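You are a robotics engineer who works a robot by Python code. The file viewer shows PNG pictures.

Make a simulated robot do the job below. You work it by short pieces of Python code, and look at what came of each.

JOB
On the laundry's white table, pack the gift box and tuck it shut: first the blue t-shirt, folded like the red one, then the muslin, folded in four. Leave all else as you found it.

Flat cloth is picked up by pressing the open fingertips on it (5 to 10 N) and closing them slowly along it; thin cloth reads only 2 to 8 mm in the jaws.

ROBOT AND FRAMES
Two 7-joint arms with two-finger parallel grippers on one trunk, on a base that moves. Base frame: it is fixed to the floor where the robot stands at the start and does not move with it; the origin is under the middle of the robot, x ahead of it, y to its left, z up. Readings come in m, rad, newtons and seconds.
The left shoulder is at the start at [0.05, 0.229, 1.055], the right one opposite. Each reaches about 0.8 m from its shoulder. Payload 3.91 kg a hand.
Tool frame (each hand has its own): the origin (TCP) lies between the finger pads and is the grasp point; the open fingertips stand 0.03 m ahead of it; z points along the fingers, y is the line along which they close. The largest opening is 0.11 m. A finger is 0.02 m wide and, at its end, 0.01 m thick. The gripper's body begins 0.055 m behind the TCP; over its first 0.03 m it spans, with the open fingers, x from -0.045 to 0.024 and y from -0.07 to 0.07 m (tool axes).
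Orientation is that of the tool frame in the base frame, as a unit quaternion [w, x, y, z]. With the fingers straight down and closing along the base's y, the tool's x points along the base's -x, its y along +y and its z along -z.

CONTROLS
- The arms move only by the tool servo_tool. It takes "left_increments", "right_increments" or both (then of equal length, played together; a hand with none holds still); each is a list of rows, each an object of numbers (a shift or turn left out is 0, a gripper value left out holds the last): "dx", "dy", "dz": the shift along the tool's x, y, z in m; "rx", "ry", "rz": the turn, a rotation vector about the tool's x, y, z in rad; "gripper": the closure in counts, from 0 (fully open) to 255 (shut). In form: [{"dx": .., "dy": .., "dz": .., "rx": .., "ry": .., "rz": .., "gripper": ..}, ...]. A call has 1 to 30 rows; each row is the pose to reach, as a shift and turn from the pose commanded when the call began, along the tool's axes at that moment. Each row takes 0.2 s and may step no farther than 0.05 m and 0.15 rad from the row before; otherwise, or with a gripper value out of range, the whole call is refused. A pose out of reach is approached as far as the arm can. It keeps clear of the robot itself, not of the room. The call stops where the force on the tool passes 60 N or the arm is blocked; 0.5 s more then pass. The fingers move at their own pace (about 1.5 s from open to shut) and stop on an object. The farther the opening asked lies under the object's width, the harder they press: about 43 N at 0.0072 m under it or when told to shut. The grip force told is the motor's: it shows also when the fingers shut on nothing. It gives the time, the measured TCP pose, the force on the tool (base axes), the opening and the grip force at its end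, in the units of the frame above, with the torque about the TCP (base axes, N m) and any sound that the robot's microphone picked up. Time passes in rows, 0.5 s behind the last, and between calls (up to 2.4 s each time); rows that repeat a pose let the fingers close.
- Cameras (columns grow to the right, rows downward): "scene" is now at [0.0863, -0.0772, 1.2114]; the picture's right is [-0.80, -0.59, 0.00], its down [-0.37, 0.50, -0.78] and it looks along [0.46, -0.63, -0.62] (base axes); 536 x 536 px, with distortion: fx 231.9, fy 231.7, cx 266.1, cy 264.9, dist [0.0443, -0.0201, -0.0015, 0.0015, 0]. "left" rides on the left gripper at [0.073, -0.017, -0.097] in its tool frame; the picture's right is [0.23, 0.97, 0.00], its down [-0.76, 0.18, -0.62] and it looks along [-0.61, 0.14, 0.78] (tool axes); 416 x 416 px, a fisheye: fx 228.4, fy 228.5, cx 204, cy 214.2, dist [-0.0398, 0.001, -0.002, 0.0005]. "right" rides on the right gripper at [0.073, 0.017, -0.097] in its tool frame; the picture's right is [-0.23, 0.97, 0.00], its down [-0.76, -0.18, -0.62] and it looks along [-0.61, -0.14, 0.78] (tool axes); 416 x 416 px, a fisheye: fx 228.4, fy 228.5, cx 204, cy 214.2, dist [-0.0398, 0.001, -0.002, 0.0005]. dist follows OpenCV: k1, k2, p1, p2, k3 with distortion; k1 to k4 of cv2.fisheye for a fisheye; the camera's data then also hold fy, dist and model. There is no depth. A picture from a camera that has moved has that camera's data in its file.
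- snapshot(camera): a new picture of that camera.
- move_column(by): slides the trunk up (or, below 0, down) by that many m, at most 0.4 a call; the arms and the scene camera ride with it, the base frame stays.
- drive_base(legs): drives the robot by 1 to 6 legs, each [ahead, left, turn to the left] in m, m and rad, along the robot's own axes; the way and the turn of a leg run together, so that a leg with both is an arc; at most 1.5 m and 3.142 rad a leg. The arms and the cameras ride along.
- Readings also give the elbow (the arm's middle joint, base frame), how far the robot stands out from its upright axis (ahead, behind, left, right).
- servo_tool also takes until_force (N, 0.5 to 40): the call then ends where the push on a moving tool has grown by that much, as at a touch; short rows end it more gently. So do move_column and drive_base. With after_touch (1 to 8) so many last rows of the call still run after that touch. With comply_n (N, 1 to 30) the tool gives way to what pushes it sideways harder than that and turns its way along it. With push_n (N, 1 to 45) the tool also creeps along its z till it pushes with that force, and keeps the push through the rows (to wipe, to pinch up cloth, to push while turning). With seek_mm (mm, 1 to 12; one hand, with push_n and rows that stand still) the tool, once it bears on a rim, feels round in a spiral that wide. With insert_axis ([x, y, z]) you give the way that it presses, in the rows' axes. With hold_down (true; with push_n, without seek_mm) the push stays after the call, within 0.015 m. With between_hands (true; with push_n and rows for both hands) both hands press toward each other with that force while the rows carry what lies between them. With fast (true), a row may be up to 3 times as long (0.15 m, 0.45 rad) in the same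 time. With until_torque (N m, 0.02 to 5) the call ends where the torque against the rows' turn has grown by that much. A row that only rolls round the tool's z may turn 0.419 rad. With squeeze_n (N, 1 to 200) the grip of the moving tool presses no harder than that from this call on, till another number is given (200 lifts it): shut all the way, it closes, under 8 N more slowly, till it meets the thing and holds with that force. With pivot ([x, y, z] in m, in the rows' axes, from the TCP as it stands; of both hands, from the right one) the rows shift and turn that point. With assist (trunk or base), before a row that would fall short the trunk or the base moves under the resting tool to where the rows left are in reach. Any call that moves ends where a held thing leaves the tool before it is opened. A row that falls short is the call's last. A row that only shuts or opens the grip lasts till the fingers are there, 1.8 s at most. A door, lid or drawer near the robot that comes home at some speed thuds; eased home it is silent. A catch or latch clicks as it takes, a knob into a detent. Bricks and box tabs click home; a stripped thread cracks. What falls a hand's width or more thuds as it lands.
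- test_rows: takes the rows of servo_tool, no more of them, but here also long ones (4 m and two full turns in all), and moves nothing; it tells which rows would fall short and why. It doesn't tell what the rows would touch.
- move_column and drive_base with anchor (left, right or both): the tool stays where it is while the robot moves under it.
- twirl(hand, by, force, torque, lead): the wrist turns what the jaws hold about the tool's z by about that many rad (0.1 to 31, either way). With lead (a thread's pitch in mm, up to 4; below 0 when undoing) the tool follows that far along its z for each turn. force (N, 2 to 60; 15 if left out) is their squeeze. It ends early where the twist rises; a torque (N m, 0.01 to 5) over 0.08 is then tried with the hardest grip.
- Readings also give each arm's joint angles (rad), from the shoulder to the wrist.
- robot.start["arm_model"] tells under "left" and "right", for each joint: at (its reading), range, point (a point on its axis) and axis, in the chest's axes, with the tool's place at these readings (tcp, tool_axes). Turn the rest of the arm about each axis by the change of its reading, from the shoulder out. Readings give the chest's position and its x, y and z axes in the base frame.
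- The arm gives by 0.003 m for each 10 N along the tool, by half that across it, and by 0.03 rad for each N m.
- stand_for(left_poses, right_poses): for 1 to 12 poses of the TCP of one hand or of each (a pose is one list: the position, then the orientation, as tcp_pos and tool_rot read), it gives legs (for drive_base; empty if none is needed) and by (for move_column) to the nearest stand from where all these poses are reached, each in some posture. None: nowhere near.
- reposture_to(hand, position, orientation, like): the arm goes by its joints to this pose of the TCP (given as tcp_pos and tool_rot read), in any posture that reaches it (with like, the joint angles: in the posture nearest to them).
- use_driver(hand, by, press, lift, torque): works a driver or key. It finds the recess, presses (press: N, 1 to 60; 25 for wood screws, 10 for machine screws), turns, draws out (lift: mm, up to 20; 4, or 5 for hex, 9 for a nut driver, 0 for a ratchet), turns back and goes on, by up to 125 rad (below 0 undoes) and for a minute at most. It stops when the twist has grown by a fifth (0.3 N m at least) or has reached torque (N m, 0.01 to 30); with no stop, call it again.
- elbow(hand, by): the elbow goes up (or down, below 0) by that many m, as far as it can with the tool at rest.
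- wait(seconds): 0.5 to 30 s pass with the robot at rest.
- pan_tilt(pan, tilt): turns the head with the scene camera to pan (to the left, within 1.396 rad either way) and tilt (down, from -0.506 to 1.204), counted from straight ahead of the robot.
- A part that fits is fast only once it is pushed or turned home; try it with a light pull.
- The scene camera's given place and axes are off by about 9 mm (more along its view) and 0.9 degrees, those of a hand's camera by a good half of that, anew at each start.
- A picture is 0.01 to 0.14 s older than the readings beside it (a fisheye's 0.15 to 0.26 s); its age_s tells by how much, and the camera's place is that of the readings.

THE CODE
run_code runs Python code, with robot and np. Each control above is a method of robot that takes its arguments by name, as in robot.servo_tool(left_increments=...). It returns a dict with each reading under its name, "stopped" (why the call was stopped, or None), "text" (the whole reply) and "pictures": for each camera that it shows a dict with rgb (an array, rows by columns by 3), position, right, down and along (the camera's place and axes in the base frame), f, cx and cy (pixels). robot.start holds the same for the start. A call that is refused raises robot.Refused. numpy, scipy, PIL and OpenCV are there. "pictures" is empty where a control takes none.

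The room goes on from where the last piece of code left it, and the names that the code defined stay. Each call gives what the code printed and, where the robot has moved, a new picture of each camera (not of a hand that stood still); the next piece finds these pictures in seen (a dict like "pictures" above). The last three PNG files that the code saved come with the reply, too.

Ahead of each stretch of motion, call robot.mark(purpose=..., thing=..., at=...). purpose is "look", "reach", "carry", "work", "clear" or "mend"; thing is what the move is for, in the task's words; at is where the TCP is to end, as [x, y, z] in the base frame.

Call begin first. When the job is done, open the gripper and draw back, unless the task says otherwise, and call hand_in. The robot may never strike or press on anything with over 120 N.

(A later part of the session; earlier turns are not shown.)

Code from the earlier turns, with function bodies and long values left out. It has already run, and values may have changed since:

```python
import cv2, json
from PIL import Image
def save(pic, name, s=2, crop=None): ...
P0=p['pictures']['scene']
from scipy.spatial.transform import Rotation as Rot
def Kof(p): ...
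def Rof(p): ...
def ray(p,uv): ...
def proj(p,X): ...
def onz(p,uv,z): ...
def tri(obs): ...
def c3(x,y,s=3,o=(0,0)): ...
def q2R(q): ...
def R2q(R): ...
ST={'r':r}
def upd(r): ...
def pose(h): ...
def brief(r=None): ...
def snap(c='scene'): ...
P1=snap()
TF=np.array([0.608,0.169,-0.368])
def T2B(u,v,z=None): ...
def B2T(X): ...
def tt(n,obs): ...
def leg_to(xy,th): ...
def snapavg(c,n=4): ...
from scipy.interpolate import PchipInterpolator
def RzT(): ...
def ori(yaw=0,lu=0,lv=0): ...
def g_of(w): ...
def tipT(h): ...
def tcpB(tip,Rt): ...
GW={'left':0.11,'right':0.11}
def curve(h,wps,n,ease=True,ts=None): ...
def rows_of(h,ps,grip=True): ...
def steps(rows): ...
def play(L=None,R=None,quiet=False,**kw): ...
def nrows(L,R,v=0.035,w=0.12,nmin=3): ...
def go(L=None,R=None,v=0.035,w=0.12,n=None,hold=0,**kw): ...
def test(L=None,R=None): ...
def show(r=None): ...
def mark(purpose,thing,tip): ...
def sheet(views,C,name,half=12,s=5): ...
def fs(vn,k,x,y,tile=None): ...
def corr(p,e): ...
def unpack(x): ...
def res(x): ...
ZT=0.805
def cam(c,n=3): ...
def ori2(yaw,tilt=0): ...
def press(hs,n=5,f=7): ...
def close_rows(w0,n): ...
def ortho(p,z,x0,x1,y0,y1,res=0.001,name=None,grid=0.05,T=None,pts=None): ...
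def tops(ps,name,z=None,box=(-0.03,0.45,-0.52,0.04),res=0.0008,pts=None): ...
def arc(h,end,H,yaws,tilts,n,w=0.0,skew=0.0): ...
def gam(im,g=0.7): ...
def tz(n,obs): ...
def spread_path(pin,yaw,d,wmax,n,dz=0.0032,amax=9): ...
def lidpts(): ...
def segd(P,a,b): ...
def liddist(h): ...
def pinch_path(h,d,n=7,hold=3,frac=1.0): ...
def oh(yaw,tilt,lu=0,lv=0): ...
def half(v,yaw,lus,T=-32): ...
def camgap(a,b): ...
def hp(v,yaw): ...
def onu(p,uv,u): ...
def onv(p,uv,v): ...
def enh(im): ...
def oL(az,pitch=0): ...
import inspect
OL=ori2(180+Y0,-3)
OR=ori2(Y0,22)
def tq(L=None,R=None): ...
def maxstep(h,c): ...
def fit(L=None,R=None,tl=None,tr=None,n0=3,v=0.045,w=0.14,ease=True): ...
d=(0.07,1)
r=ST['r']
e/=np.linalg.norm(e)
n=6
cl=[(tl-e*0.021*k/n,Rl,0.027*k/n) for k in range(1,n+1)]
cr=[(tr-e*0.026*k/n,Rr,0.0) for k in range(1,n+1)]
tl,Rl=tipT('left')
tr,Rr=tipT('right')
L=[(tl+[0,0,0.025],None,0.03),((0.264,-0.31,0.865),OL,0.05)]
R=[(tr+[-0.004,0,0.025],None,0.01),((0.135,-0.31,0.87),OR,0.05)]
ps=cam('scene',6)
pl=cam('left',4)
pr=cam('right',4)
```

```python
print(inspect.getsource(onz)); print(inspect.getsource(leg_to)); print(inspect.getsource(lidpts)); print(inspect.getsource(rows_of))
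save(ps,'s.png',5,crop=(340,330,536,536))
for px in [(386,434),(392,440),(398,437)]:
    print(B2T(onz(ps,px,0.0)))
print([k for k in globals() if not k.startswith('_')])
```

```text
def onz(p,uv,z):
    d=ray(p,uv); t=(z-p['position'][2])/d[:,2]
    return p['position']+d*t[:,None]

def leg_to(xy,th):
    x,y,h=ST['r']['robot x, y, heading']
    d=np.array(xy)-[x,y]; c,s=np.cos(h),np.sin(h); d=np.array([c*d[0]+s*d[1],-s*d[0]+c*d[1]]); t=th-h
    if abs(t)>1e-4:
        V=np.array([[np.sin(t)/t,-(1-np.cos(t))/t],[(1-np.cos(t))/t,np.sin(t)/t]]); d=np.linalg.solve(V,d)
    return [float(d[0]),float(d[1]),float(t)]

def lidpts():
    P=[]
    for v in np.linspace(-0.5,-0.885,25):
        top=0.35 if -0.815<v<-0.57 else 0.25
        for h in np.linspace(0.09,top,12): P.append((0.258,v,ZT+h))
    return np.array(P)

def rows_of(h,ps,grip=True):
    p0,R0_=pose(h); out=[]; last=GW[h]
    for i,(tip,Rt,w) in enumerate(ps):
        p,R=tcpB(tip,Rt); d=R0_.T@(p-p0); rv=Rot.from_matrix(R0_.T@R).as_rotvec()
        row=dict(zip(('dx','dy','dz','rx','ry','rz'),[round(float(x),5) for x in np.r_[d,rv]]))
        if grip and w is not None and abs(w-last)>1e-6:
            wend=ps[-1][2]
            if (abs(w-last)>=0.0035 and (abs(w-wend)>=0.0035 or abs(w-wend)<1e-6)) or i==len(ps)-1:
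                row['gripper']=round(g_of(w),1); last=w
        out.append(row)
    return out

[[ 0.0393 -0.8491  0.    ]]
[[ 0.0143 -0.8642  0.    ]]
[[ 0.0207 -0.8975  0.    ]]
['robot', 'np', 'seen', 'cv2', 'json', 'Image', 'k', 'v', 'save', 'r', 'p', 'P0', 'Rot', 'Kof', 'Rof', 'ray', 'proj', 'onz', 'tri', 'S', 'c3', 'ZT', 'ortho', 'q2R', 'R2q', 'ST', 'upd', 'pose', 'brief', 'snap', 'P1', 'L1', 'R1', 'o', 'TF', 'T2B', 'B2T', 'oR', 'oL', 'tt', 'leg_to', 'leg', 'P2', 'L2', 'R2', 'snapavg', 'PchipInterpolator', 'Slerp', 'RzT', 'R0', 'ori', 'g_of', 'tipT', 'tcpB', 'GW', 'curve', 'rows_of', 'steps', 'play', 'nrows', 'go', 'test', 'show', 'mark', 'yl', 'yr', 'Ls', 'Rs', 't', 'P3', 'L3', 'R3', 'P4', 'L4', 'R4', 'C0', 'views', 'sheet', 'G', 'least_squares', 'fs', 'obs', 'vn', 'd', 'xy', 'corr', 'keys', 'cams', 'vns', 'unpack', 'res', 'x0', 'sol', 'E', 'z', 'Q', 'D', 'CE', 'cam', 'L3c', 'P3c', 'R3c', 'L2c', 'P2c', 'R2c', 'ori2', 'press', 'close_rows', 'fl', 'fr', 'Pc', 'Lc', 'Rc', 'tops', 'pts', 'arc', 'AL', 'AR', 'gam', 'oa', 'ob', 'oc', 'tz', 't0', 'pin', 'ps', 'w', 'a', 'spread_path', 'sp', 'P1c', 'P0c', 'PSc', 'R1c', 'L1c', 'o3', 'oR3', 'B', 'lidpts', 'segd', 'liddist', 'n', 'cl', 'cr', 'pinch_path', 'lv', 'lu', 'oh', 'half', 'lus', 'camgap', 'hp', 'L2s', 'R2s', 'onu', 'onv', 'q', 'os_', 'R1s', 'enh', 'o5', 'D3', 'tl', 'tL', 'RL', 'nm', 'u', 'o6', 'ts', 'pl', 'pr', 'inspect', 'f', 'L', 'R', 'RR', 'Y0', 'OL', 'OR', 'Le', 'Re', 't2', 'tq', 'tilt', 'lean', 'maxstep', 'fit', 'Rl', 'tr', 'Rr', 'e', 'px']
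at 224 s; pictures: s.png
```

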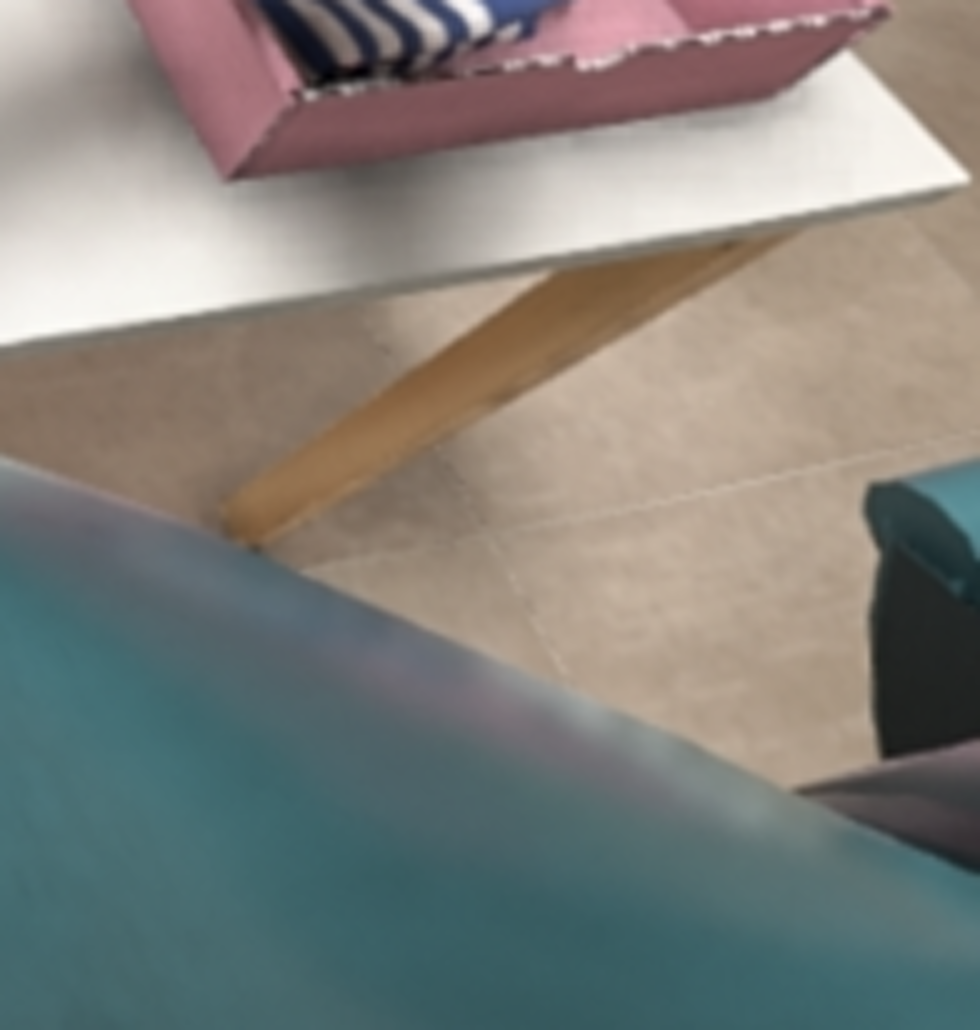

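```python
print(robot.start.get('stands out'))
x,y,hh=ST['r']['robot x, y, heading']; print(B2T(np.array([x,y,0])),hh)
def shifted(W,du,dv): return [(np.array(w[0])-[du,dv,0],w[1],None) for w in W]
# virtual: base goes to (-0.32, vb)
for vb in (-0.66,-0.69,-0.74):
    du=-0.32+0.242; dv=vb+0.251
    for tilt in (10,):
        Lp=[((0.20,-0.63,1.03),oh(220,tilt,-15)),((0.20,-0.63,1.0),oh(270,tilt,-20)),((0.09,-0.63,0.845),oh(270,tilt,-12))]
        Rp=[((0.20,-0.755,1.03),oh(40,tilt,-15)),((0.20,-0.755,1.0),oh(90,tilt,-20)),((0.09,-0.755,0.845),oh(90,tilt,-12))]
        print(vb,'L',tq(shifted(Lp,du,dv),None)[:300]); print(vb,'R',tq(None,shifted(Rp,du,dv))[:300])
```

```text
[0.46, 0.3, 0.31, 0.6]
[-0.2417 -0.2506  0.    ] -0.37
-0.66 L every row is in reach
-0.66 R right hand would fall short: row 1, 2, 3 (row 1: the arm would meet the other arm; short by 0.1 m and 0.367 rad; another posture of the arm reaches the last pose; with assist the robot looks for a place from which the rows are in reach)
-0.69 L every row is in reach
-0.69 R right hand would fall short: row 1, 2, 3 (row 1: the arm would meet the other arm; short by 0.104 m and 0.384 rad; another posture of the arm reaches the last pose; with assist the robot looks for a place from which the rows are in reach)
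-0.74 L every row is in reach
-0.74 R right hand would fall short: row 1, 2, 3 (row 1: the arm would meet the other arm; short by 0.103 m and 0.367 rad; another posture of the arm reaches the last pose; with assist the robot looks for a place from which the rows are in reach)
at 224 s; pictures: scene
```

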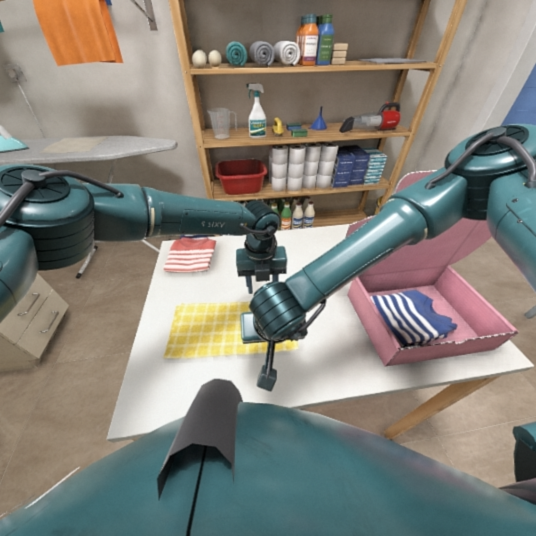

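```python
def pair(c,psi,z,s=0.06,tl=6,tr=6,lu=0,lv=0,w=None,dzr=0.005):
    "left hand on the +psi side of c, cameras outward"
    a=np.radians(psi); d=np.array([np.cos(a),np.sin(a),0]); C=np.array([c[0],c[1],z])
    return (C+s*d,oh(180+psi,tl,lu,lv),w),(C-s*d+[0,0,dzr],oh(psi,tr,lu,lv),w)
def unz(P): return [p[0] for p in P],[p[1] for p in P]
for vb in (-0.69,-0.75):
  for tau in (6,10):
    du=-0.32+0.242; dv=vb+0.251
    P=[pair((0.2115,-0.224),-4,0.84,tl=tau,tr=tau),pair((0.2115,-0.224),-4,0.805,tl=tau,tr=tau),pair((0.2115,-0.224),-4,0.98,tl=tau,tr=tau),
       pair((0.22,-0.23),45,1.05,tl=tau,tr=tau,lu=-10),pair((0.15-du,-0.692-dv),90,1.07,tl=tau,tr=tau,lu=-20),
       pair((0.20-du,-0.692-dv),90,0.98,tl=tau,tr=tau,lu=-20),pair((0.09-du,-0.692-dv),90,0.845,tl=tau,tr=tau,lu=-12)]
    print(vb,tau,tq(*unz(P))[:500])
```

```text
-0.69 6 right hand would fall short: row 5, 6, 7 (row 5: joint 7 at its end (1 is at the shoulder); short by 0.023 m and 0.297 rad; another posture of the arm reaches the last pose; with assist the robot looks for a place from which the rows are in reach)
-0.69 10 right hand would fall short: row 5, 6, 7 (row 5: joint 7 at its end (1 is at the shoulder); short by 0.025 m and 0.297 rad; another posture of the arm reaches the last pose; with assist the robot looks for a place from which the rows are in reach)
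-0.75 6 right hand would fall short: row 5, 6, 7 (row 5: joint 7 at its end (1 is at the shoulder); short by 0.016 m and 0.244 rad; another posture of the arm reaches the last pose; with assist the robot looks for a place from which the rows are in reach)
-0.75 10 right hand would fall short: row 5, 6, 7 (row 5: joint 7 at its end (1 is at the shoulder); short by 0.017 m and 0.244 rad; another posture of the arm reaches the last pose; with assist the robot looks for a place from which the rows are in reach)
at 224 s; pictures: scene
```

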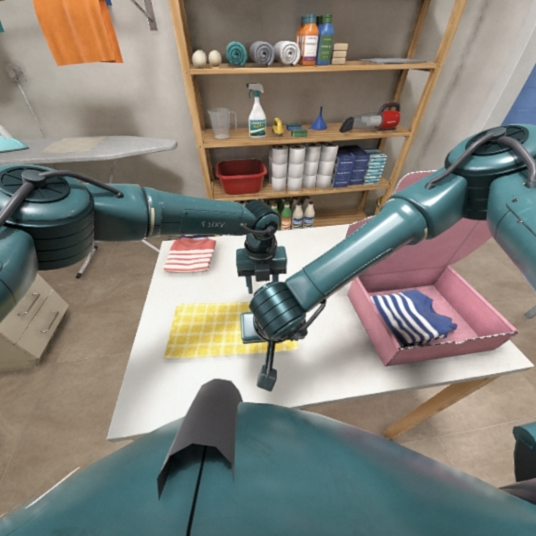

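```python
du=-0.32+0.242; dv=-0.69+0.251
def pair(c,psi,z,s=0.0565,tl=7,tr=7,lu=0,lv=0,w=None,dzr=0.005,tw=0):
    a=np.radians(psi); d=np.array([np.cos(a),np.sin(a),0]); C=np.array([c[0],c[1],z])
    return (C+s*d,oh(180+psi,tl,lu,lv),w),(C-s*d+[0,0,dzr],oh(psi-tw,tr,lu,lv),w)
P=[pair((0.2105,-0.2235),-4,0.84),pair((0.2105,-0.2235),-4,0.805),pair((0.2105,-0.2235),-4,0.98),
   pair((0.22,-0.23),45,1.05,lu=-10,tw=10),pair((0.15-du,-0.692-dv),90,1.07,lu=-20,tw=22),
   pair((0.20-du,-0.692-dv),90,0.98,lu=-20,tw=22),pair((0.09-du,-0.692-dv),90,0.845,lu=-12,tw=22)]
txt=tq(*unz(P)); print(txt)
if 'every row' in txt:
    P=[pair((0.207,-0.235),-4,0.852,w=0.05,tr=9),pair((0.2105,-0.2235),-4,0.832,w=0.05)]
    mark('reach','muslin',P[-1][0][0])
    play(*fit(*unz(P),v=0.03))
    ps=cam('scene',6); pl=cam('left',4); pr=cam('right',4)
    tops([ps,pl,pr],'t.png',z=ZT+0.003,box=(0.10,0.33,-0.40,-0.04),res=0.0006)
    tops([pl,pr],'t2.png',z=ZT+0.003,box=(0.10,0.33,-0.31,-0.14),res=0.00025)
    print(ST['r']['left_moment'],ST['r']['right_moment'])
```

```text
every row is in reach
rows 5
t 225.7 stopped None chest z 1.1857
  left tip [ 0.2666 -0.2271  0.8313] z [-0.12  0.01 -0.99] F(T) [ 0.4  0.4 -0.2] w 0.0503 gf 0.0 elb [ 0.12 -0.02  1.17] q [ 1.55  0.07 -2.05  1.07 -1.24  1.22  0.84]
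  right tip [ 0.1541 -0.2196  0.8361] z [ 0.13 -0.01 -0.99] F(T) [0.1 0.  0.1] w 0.0498 gf 0.1 elb [ 0.12 -0.49  1.17] q [ 1.56  0.1  -1.98  1.69 -1.77  1.18 -1.41]
  >> left joints allow a turn about the tool's z of: [3.84, -2.269]
  >> right joints allow a turn about the tool's z of: [5.061, -1.571]
[-0.02, 0.07, -0.01] [0.0, -0.01, 0.01]
at 226 s; pictures: scene, right, left, t.png, t2.png
```

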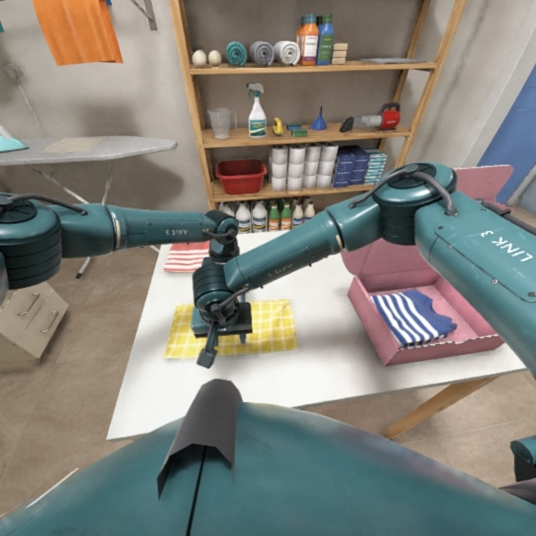

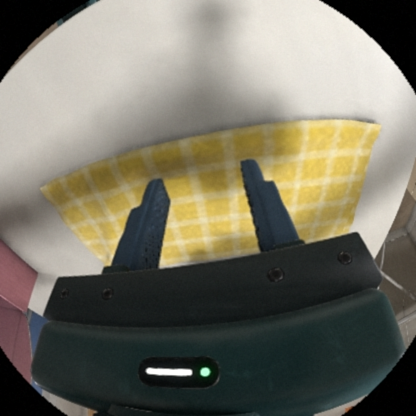

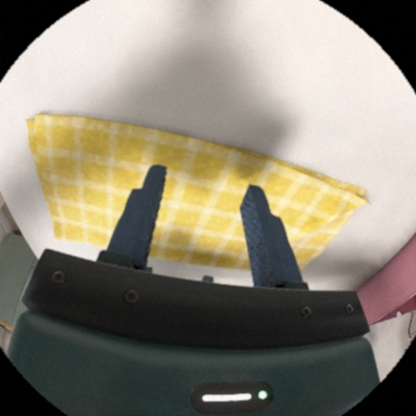

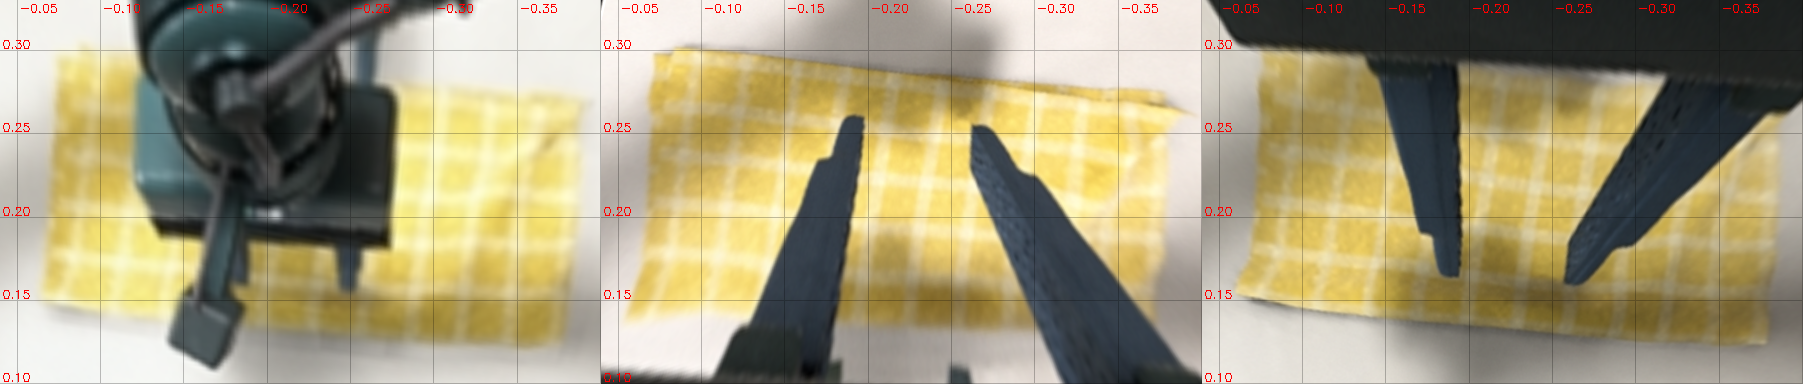

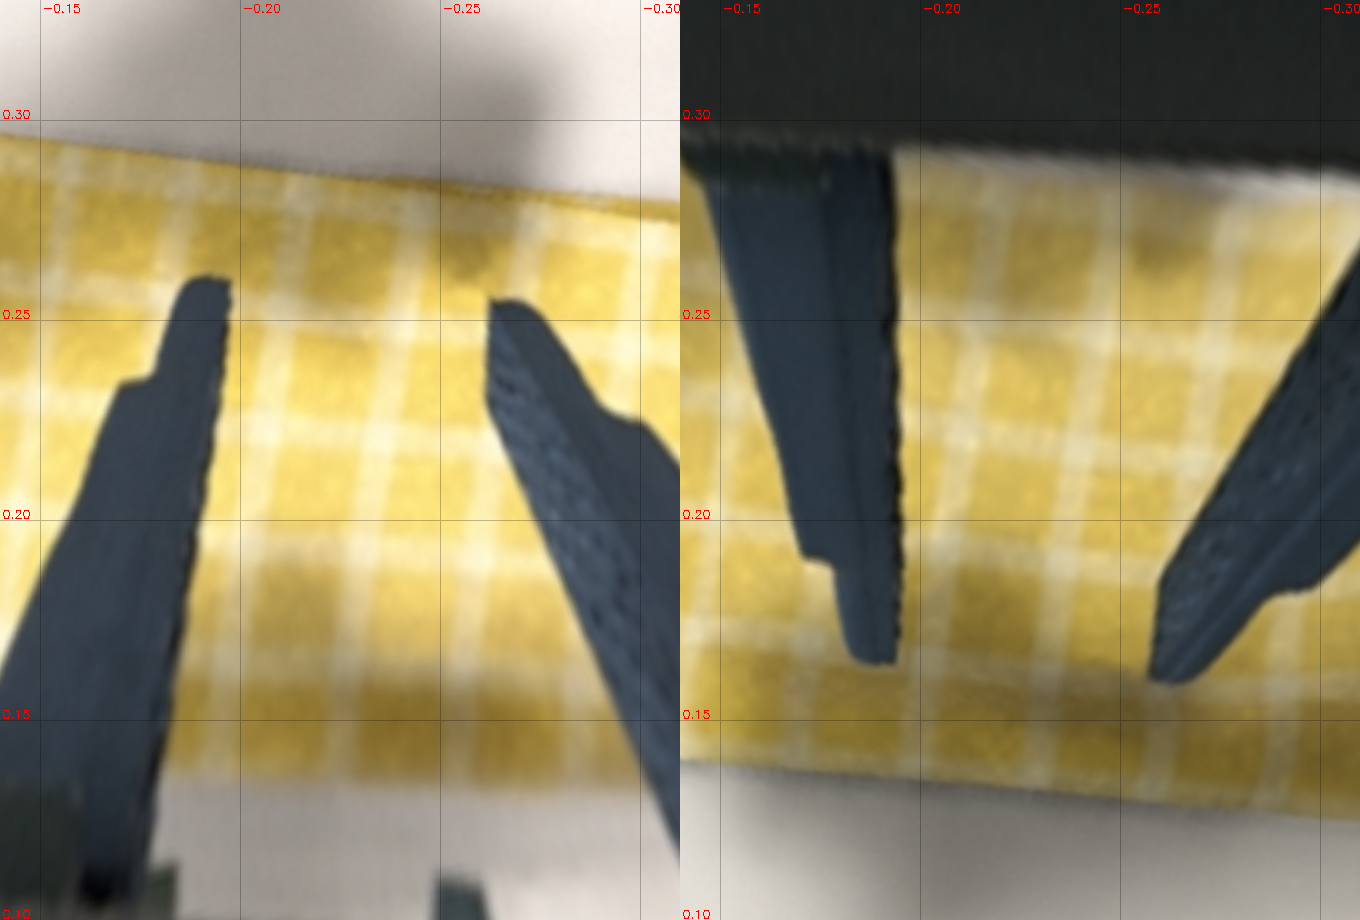

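```python
def FM(h):
    r=ST['r']; c,s=np.cos(TF[2]),np.sin(TF[2]); M=np.array([[c,s,0],[-s,c,0],[0,0,1]])
    return M@np.array(r[h+'_force']),M@np.array(r[h+'_moment'])
Pl,Pr=pair((0.2105,-0.2232),-4,0.808,w=0.05)
mark('reach','muslin',Pl[0])
go([Pl],[Pr],n=3)
Z={h:FM(h) for h in ('left','right')}
press(['left','right'],6,8); show()
def bal():
    out={}
    for h in ('left','right'):
        F,M=FM(h); F=F-Z[h][0]; M=M-Z[h][1]
        out[h]=(M[0]-0.03*F[1])/F[2]
        print(h,'F',F.round(1),'M',M.round(3),'centre of pressure dv',round(out[h],4),'du',round(-(M[1]+0.03*F[0])/F[2],4))
    return out
bal()
```

```text
t 227.5 stopped None chest z 1.1857
  left tip [ 0.2671 -0.2271  0.809 ] z [-0.13  0.01 -0.99] F(T) [ 0.4  0.3 -0.3] w 0.0503 gf 0.1 elb [ 0.12 -0.02  1.16] q [ 1.5   0.05 -2.06  1.01 -1.25  1.21  0.82]
  right tip [ 0.1538 -0.2194  0.8132] z [ 0.12 -0.01 -0.99] F(T) [-0.1  0.2  0.1] w 0.0498 gf 0.1 elb [ 0.12 -0.49  1.16] q [ 1.52  0.09 -2.01  1.66 -1.8   1.15 -1.42]
  >> left joints allow a turn about the tool's z of: [3.84, -2.269]
  >> right joints allow a turn about the tool's z of: [5.061, -1.571]
t 229.0 stopped None chest z 1.1861
  left tip [ 0.2661 -0.2273  0.8033] z [-0.12  0.01 -0.99] F(T) [0.8 0.9 7.2] w 0.0503 gf 0.1 elb [ 0.12 -0.03  1.15] q [ 1.49  0.04 -2.07  1.   -1.26  1.2   0.82]
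  right tip [ 0.1548 -0.2192  0.8075] z [ 0.12 -0.01 -0.99] F(T) [-0.2 -1.9  8.3] w 0.0496 gf 0.0 elb [ 0.12 -0.49  1.16] q [ 1.5   0.08 -2.02  1.64 -1.81  1.14 -1.42]
  >> left joints allow a turn about the tool's z of: [3.84, -2.269]
  >> right joints allow a turn about the tool's z of: [5.061, -1.571]
left F [0.4 0.6 7.5] M [ 0.086 -0.085 -0.01 ] centre of pressure dv 0.0091 du 0.0096
right F [-0.2 -2.1  8.2] M [0.019 0.061 0.02 ] centre of pressure dv 0.01 du -0.0069
at 229 s; pictures: scene, right, left
```

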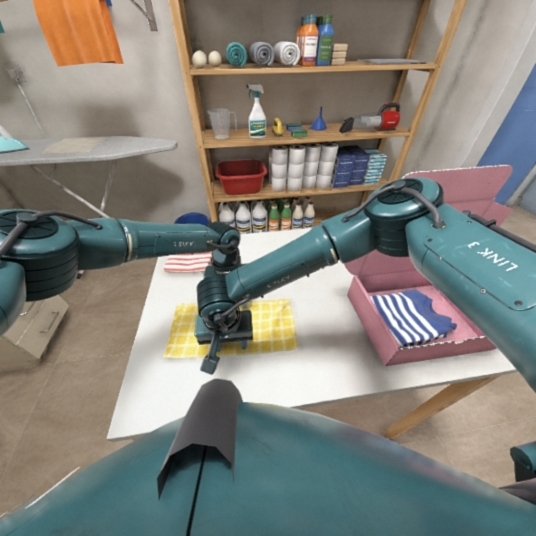

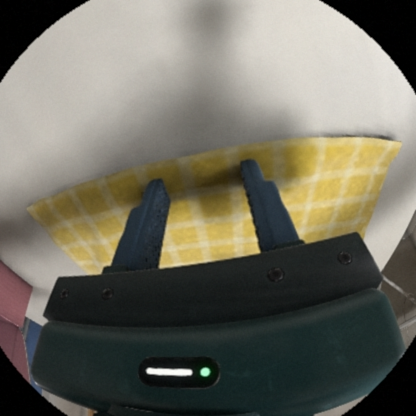

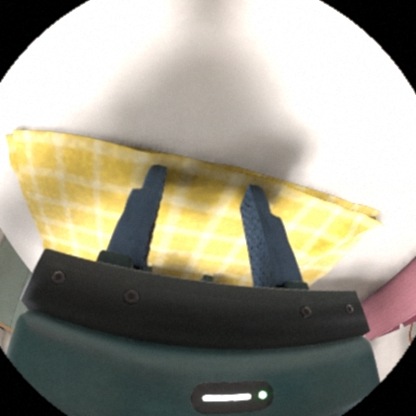

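```python
def closep(h,n=10,hold=3,lv=0):
    t0,R=tipT(h); R=Rot.from_rotvec(np.radians([-lv,0,0])).as_matrix()@R
    ps=[(t0,R,w) for w in np.linspace(GW[h],0,n+1)[1:]]
    return ps+[ps[-1]]*hold
mark('reach','muslin',tipT('left')[0])
play(closep('left',10,2,-0.3),closep('right',10,2,-0.3),push_n=8)
ps=cam('scene',4); pl=cam('left',4); pr=cam('right',4)
Image.fromarray(np.hstack([cv2.resize(p['rgb'][70:290,60:360],None,fx=3,fy=3,interpolation=cv2.INTER_CUBIC) for p in (pl,pr)])).save('h.png')
tops([ps,pl,pr],'t.png',z=ZT+0.003,box=(0.10,0.33,-0.40,-0.04),res=0.0006)
```

```text
t 238.6 stopped None chest z 1.1862
  left tip [ 0.266  -0.2282  0.8033] z [-0.12  0.02 -0.99] F(T) [-1.1 -0.2  8.8] w 0.0029 gf 43.0 elb [ 0.12 -0.03  1.15] q [ 1.49  0.04 -2.06  1.   -1.26  1.2   0.82]
  right tip [ 0.1556 -0.2189  0.8078] z [ 0.12 -0.   -0.99] F(T) [-0.2 -1.6  8.8] w 0.0057 gf 32.2 elb [ 0.12 -0.49  1.16] q [ 1.5   0.09 -2.01  1.64 -1.82  1.14 -1.43]
  >> left joints allow a turn about the tool's z of: [3.84, -2.269]
  >> right joints allow a turn about the tool's z of: [5.061, -1.571]
at 239 s; pictures: scene, right, left, h.png, t.png
```

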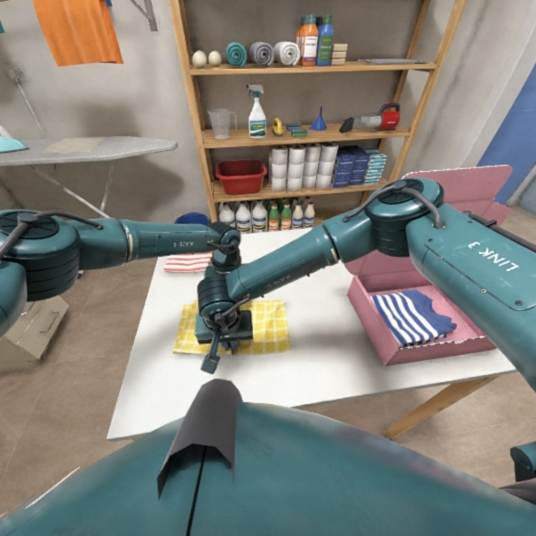

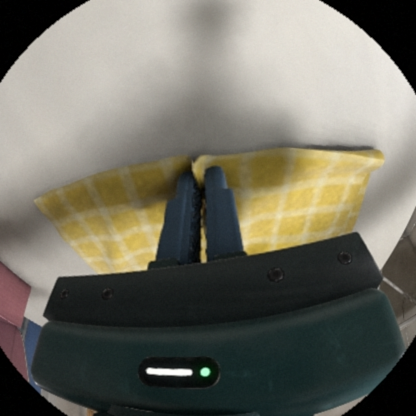

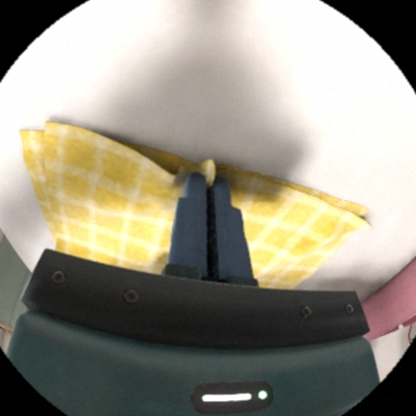

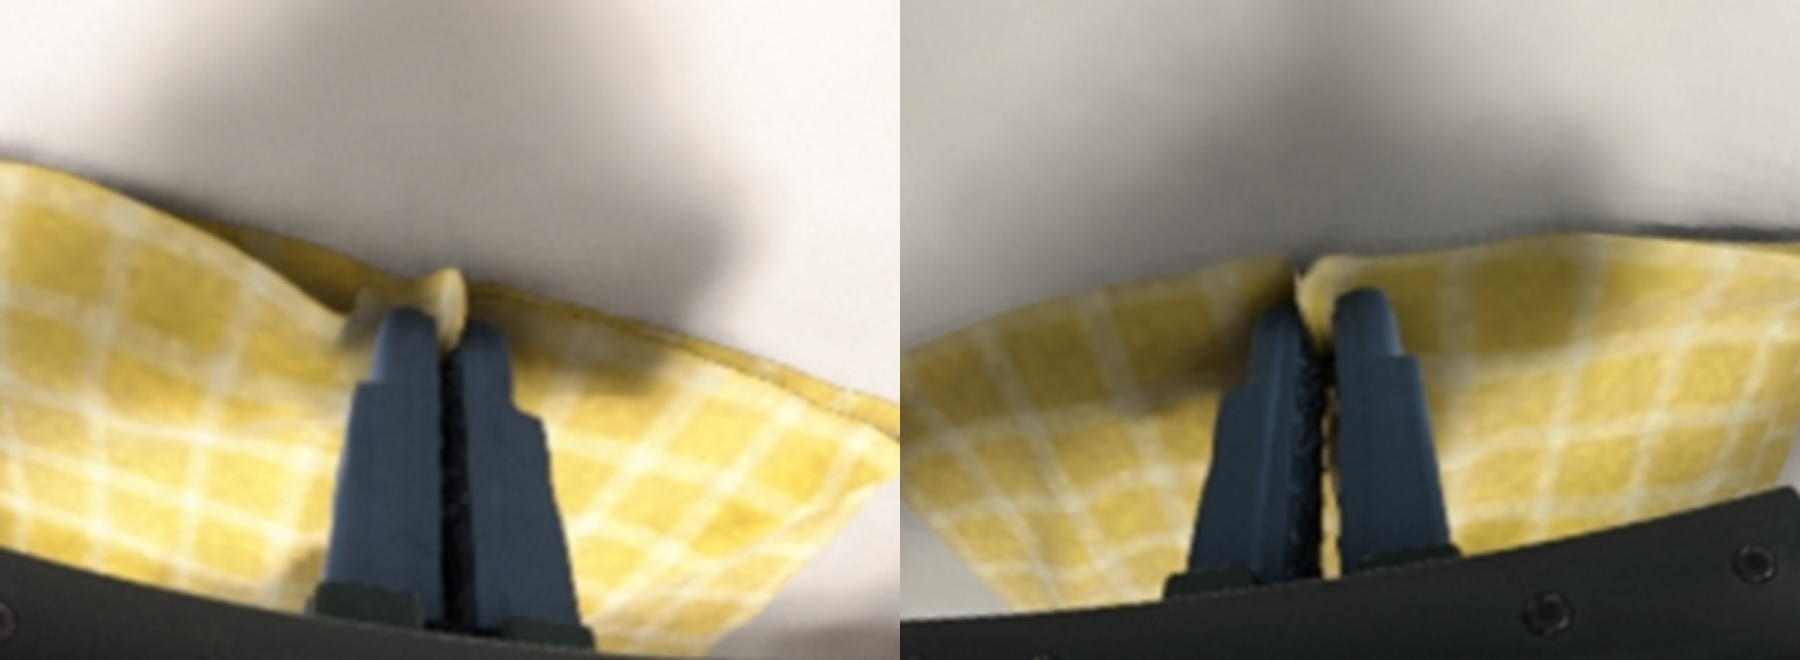

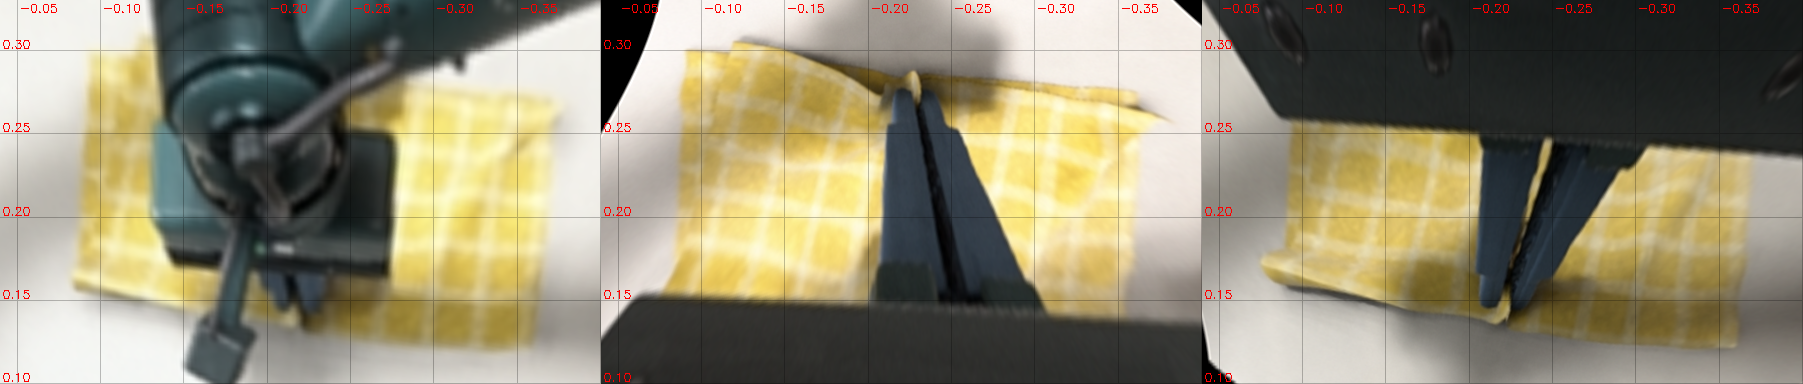

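```python
tl,Rl=tipT('left'); tr,Rr=tipT('right')
mark('work','muslin',tl+[0,0,0.18])
go([(tl+[0,0,0.045],None)],[(tr+[0,0,0.045],None)],n=5)
ps=cam('scene',4); pl=cam('left',6); pr=cam('right',6)
Image.fromarray(np.hstack([cv2.resize(p['rgb'][50:290,60:360],None,fx=3,fy=3,interpolation=cv2.INTER_CUBIC) for p in (pl,pr)])).save('h.png')
save(ps,'s.png',4,crop=(130,230,340,400))
```

```text
t 240.2 stopped None chest z 1.1857
  left tip [ 0.2653 -0.2271  0.8436] z [-0.12  0.02 -0.99] F(T) [-0.5  0.4 -0.2] w 0.0029 gf 42.9 elb [ 0.12 -0.02  1.18] q [ 1.57  0.08 -2.04  1.09 -1.24  1.25  0.86]
  right tip [ 0.156  -0.2193  0.8503] z [ 0.12 -0.   -0.99] F(T) [0.9 0.  0.1] w 0.0027 gf 19.0 elb [ 0.12 -0.5   1.18] q [ 1.58  0.12 -1.96  1.71 -1.74  1.2  -1.43]
  >> left joints allow a turn about the tool's z of: [3.84, -2.269]
  >> right joints allow a turn about the tool's z of: [5.061, -1.571]
at 240 s; pictures: scene, right, left, h.png, s.png
```

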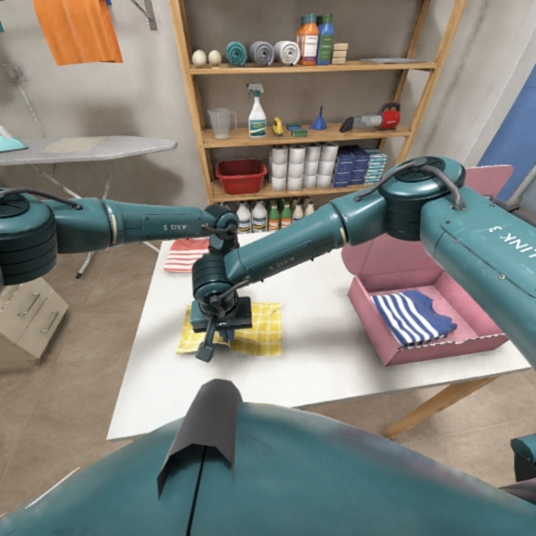

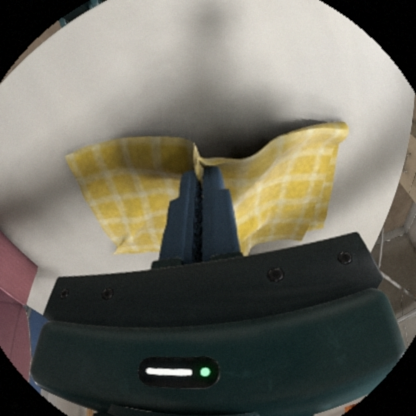

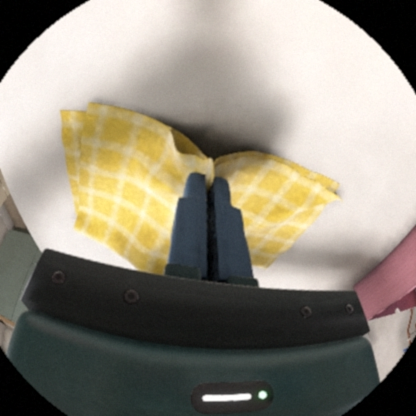

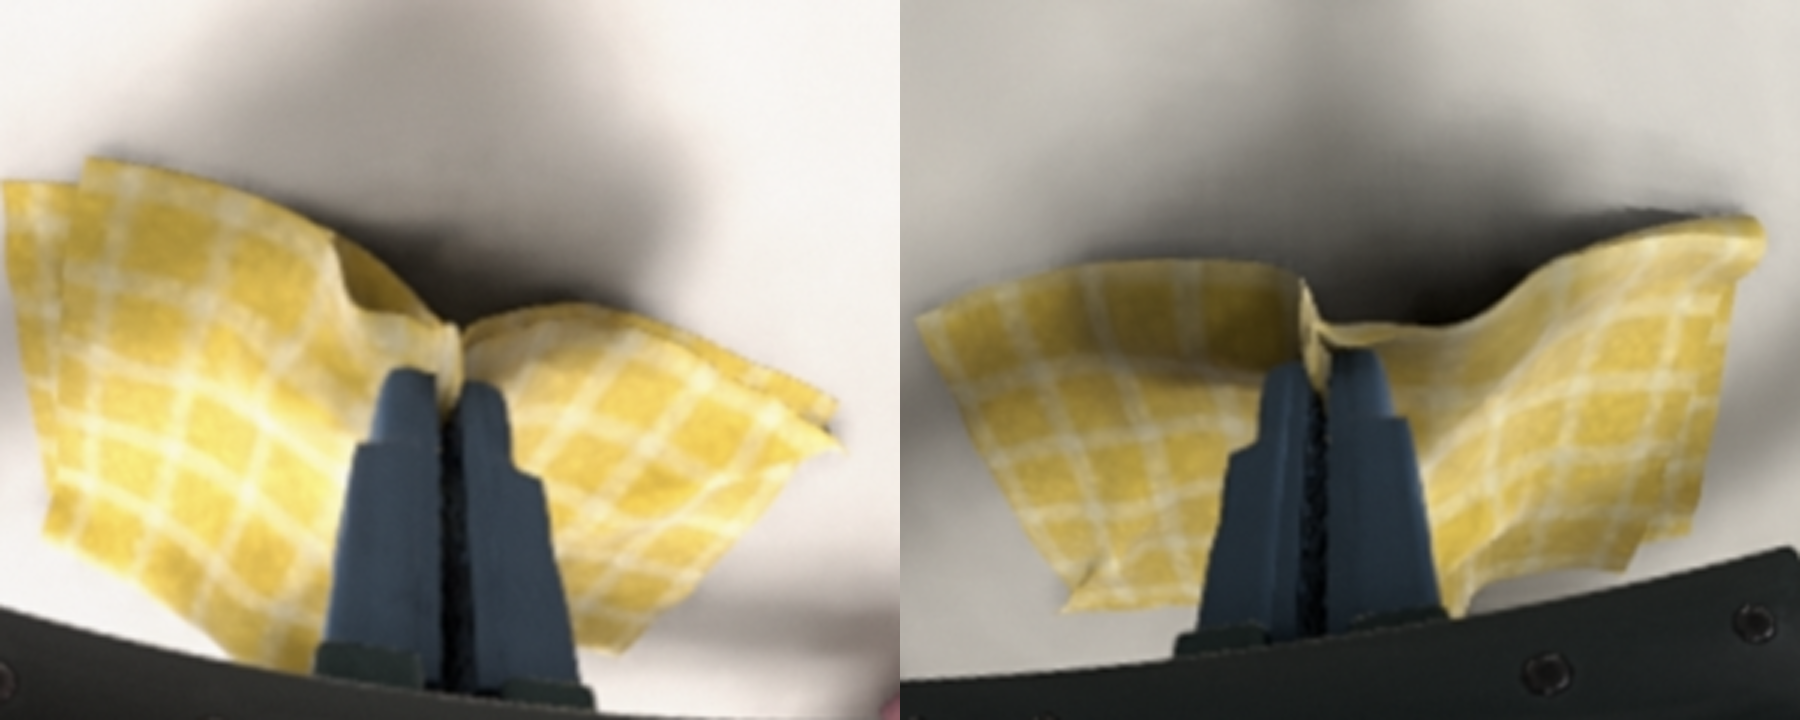

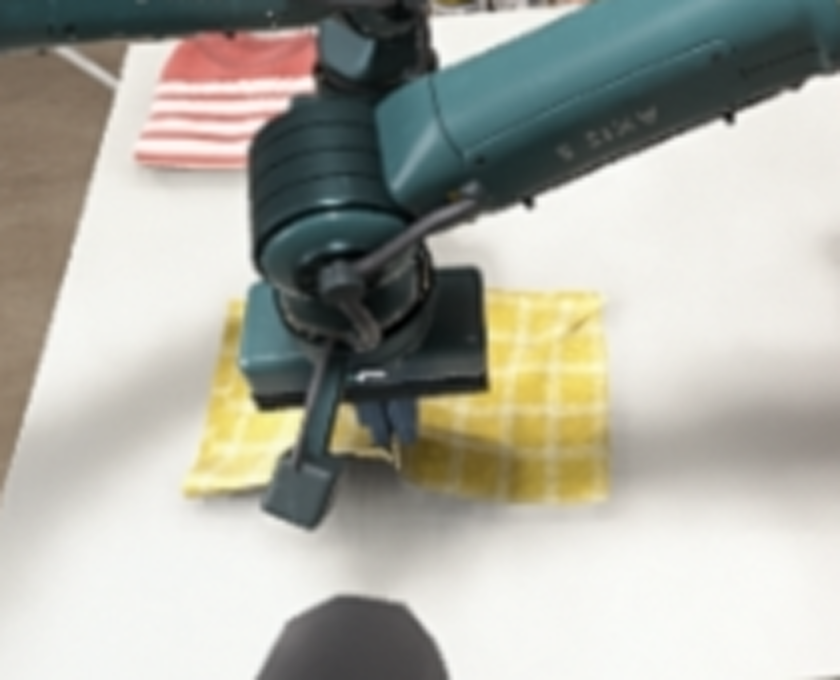

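```python
P=[pair((0.2105,-0.2232),-4,0.93,s=0.056),pair((0.208,-0.2245),0,0.985,s=0.056),pair((0.195,-0.236),45,1.03,lu=-10,tw=10,s=0.056),pair((0.175,-0.25),90,1.05,lu=-20,tw=22,s=0.056)]
txt=tq(*unz(P)); print(txt)
def pairpath(keys,n,ts=None):
    "keys: dicts of pair() arguments; returns rows for both hands"
    names=('u','v','psi','z','s','tl','tr','lu','lv','dzr','tw'); dflt=dict(s=0.056,tl=7,tr=7,lu=0,lv=0,dzr=0.005,tw=0)
    A=np.array([[k.get(m,dflt.get(m)) for m in names] for k in keys],float)
    s=np.arange(len(keys)) if ts is None else np.r_[0,ts]; s=s/s[-1]
    t=np.arange(1,n+1)/n; t=0.6*t+0.4*(0.5-0.5*np.cos(np.pi*t))
    X=PchipInterpolator(s,A)(np.clip(t,0,1)); P=[pair((x[0],x[1]),x[2],x[3],s=x[4],tl=x[5],tr=x[6],lu=x[7],lv=x[8],dzr=x[9],tw=x[10]) for x in X]
    return unz(P)
keys=[dict(u=0.2105,v=-0.2232,psi=-4,z=0.8445),dict(u=0.2105,v=-0.2232,psi=-4,z=0.945),dict(u=0.208,v=-0.2245,psi=5,z=0.99),dict(u=0.195,v=-0.236,psi=45,z=1.03,lu=-10,tw=10),dict(u=0.175,v=-0.25,psi=90,z=1.05,lu=-20,tw=22)]
cl,cr=pairpath(keys,24,[6,9,15,23]); print(maxstep('left',cl),maxstep('right',cr))
txt=tq(cl,cr); print(txt)
if 'every row' in txt:
    mark('carry','muslin',cl[-1][0])
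    play(cl,cr)
    ps=cam('scene',6); save(ps,'s.png',4,crop=(110,200,360,420))
```

```text
every row is in reach
(np.float64(0.0182698674504237), 0.15949251461640523) (np.float64(0.01849960811033671), 0.11849603850477625)
every row is in reach
Traceback (most recent call last):
  File "code96", line 16, in <module>
    play(cl,cr)
    ~~~~^^^^^^^
  File "code11", line 48, in play
    r=upd(robot.servo_tool(**a,**kw))
          ~~~~~~~~~~~~~~~~^^^^^^^^^^
Refused: row 13 steps farther than a row can; nothing moved
at 240 s; pictures: scene
```

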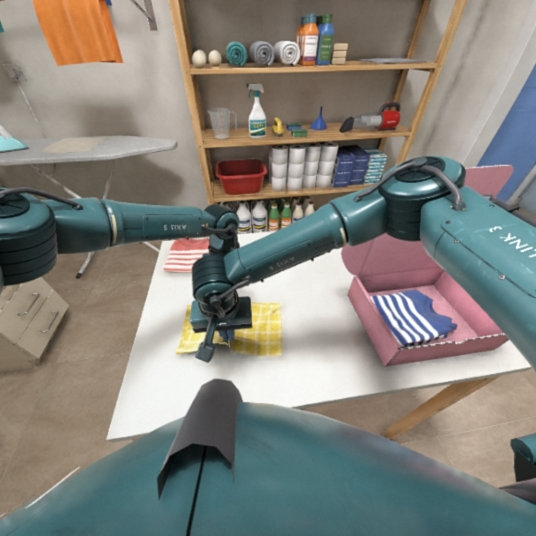

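```python
cl,cr=pairpath(keys,26,[5.5,8.5,16,24]); print(maxstep('left',cl),maxstep('right',cr))
if maxstep('left',cl)[1]<0.148:
    mark('carry','muslin',cl[-1][0])
    play(cl,cr)
    ps=cam('scene',6); save(ps,'s.png',4,crop=(110,200,360,420))
```

```text
(np.float64(0.017270465465204013), 0.12035685357318443) (np.float64(0.01746706466365915), 0.08763493926748751)
t 245.8 stopped None chest z 1.1855
  left tip [ 0.176  -0.1936  1.0502] z [ 0.34 -0.12 -0.93] F(T) [ 0.2  0.1 -0.1] w 0.0029 gf 42.6 elb [-0.02  0.05  1.43] q [ 2.56  0.27 -2.38  2.11 -1.17  0.67  2.97]
  right tip [ 0.1745 -0.3057  1.0541] z [ 0.38  0.11 -0.92] F(T) [-0.   0.9 -0.1] w 0.0027 gf 19.0 elb [ 0.06 -0.63  1.28] q [ 1.94  0.56 -1.7   2.14 -1.67  1.35 -2.74]
  >> left joints allow a turn about the tool's z of: [6.109, -0.175]
  >> right joints allow a turn about the tool's z of: [5.76, -0.175]
at 246 s; pictures: scene, right, left, s.png
```

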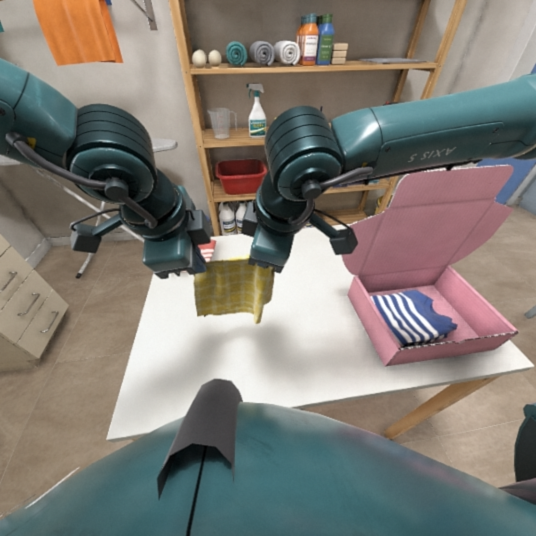

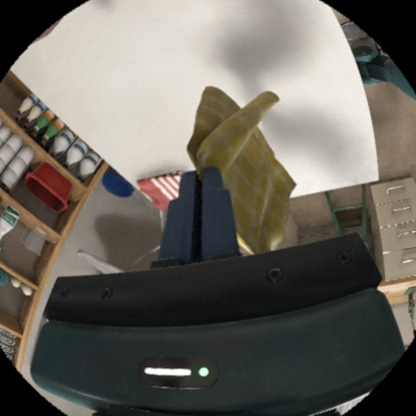

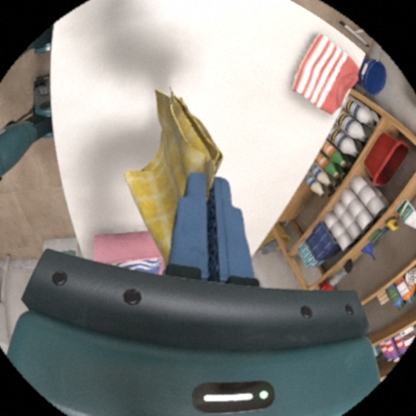

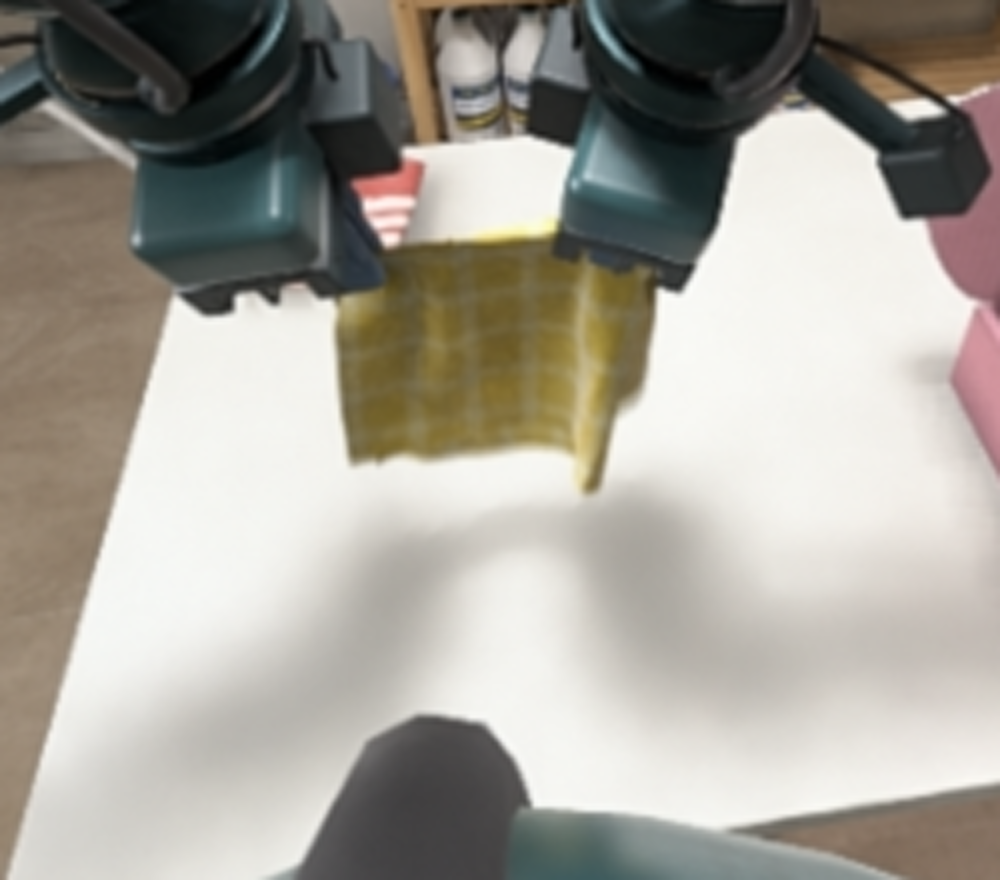

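```python
ims=[]
for p in (P0,P1):
    im=p['rgb'].copy()
    for (cu,cv) in ((-0.34,-0.69),):
        for a in np.linspace(0,2*np.pi,60):
            for rad,z in ((0.3,0.0),(0.62,1.2)):
                X=T2B(cu+rad*np.cos(a),cv+rad*np.sin(a),z)
                if (X-p['position'])@p['along']>0.1:
                    q=np.ravel(proj(p,np.array([X])))
                    if 0<=q[0]<536 and 0<=q[1]<536: cv2.circle(im,(int(q[0]),int(q[1])),1,(255,0,0) if z==0 else (0,0,255),-1)
    ims.append(cv2.resize(im,None,fx=1.6,fy=1.6))
Image.fromarray(np.hstack(ims)).save('s.png')
print(ST['r']['stands out'])
```

```text
[0.44, 0.3, 0.36, 0.44]
at 246 s; pictures: s.png
```

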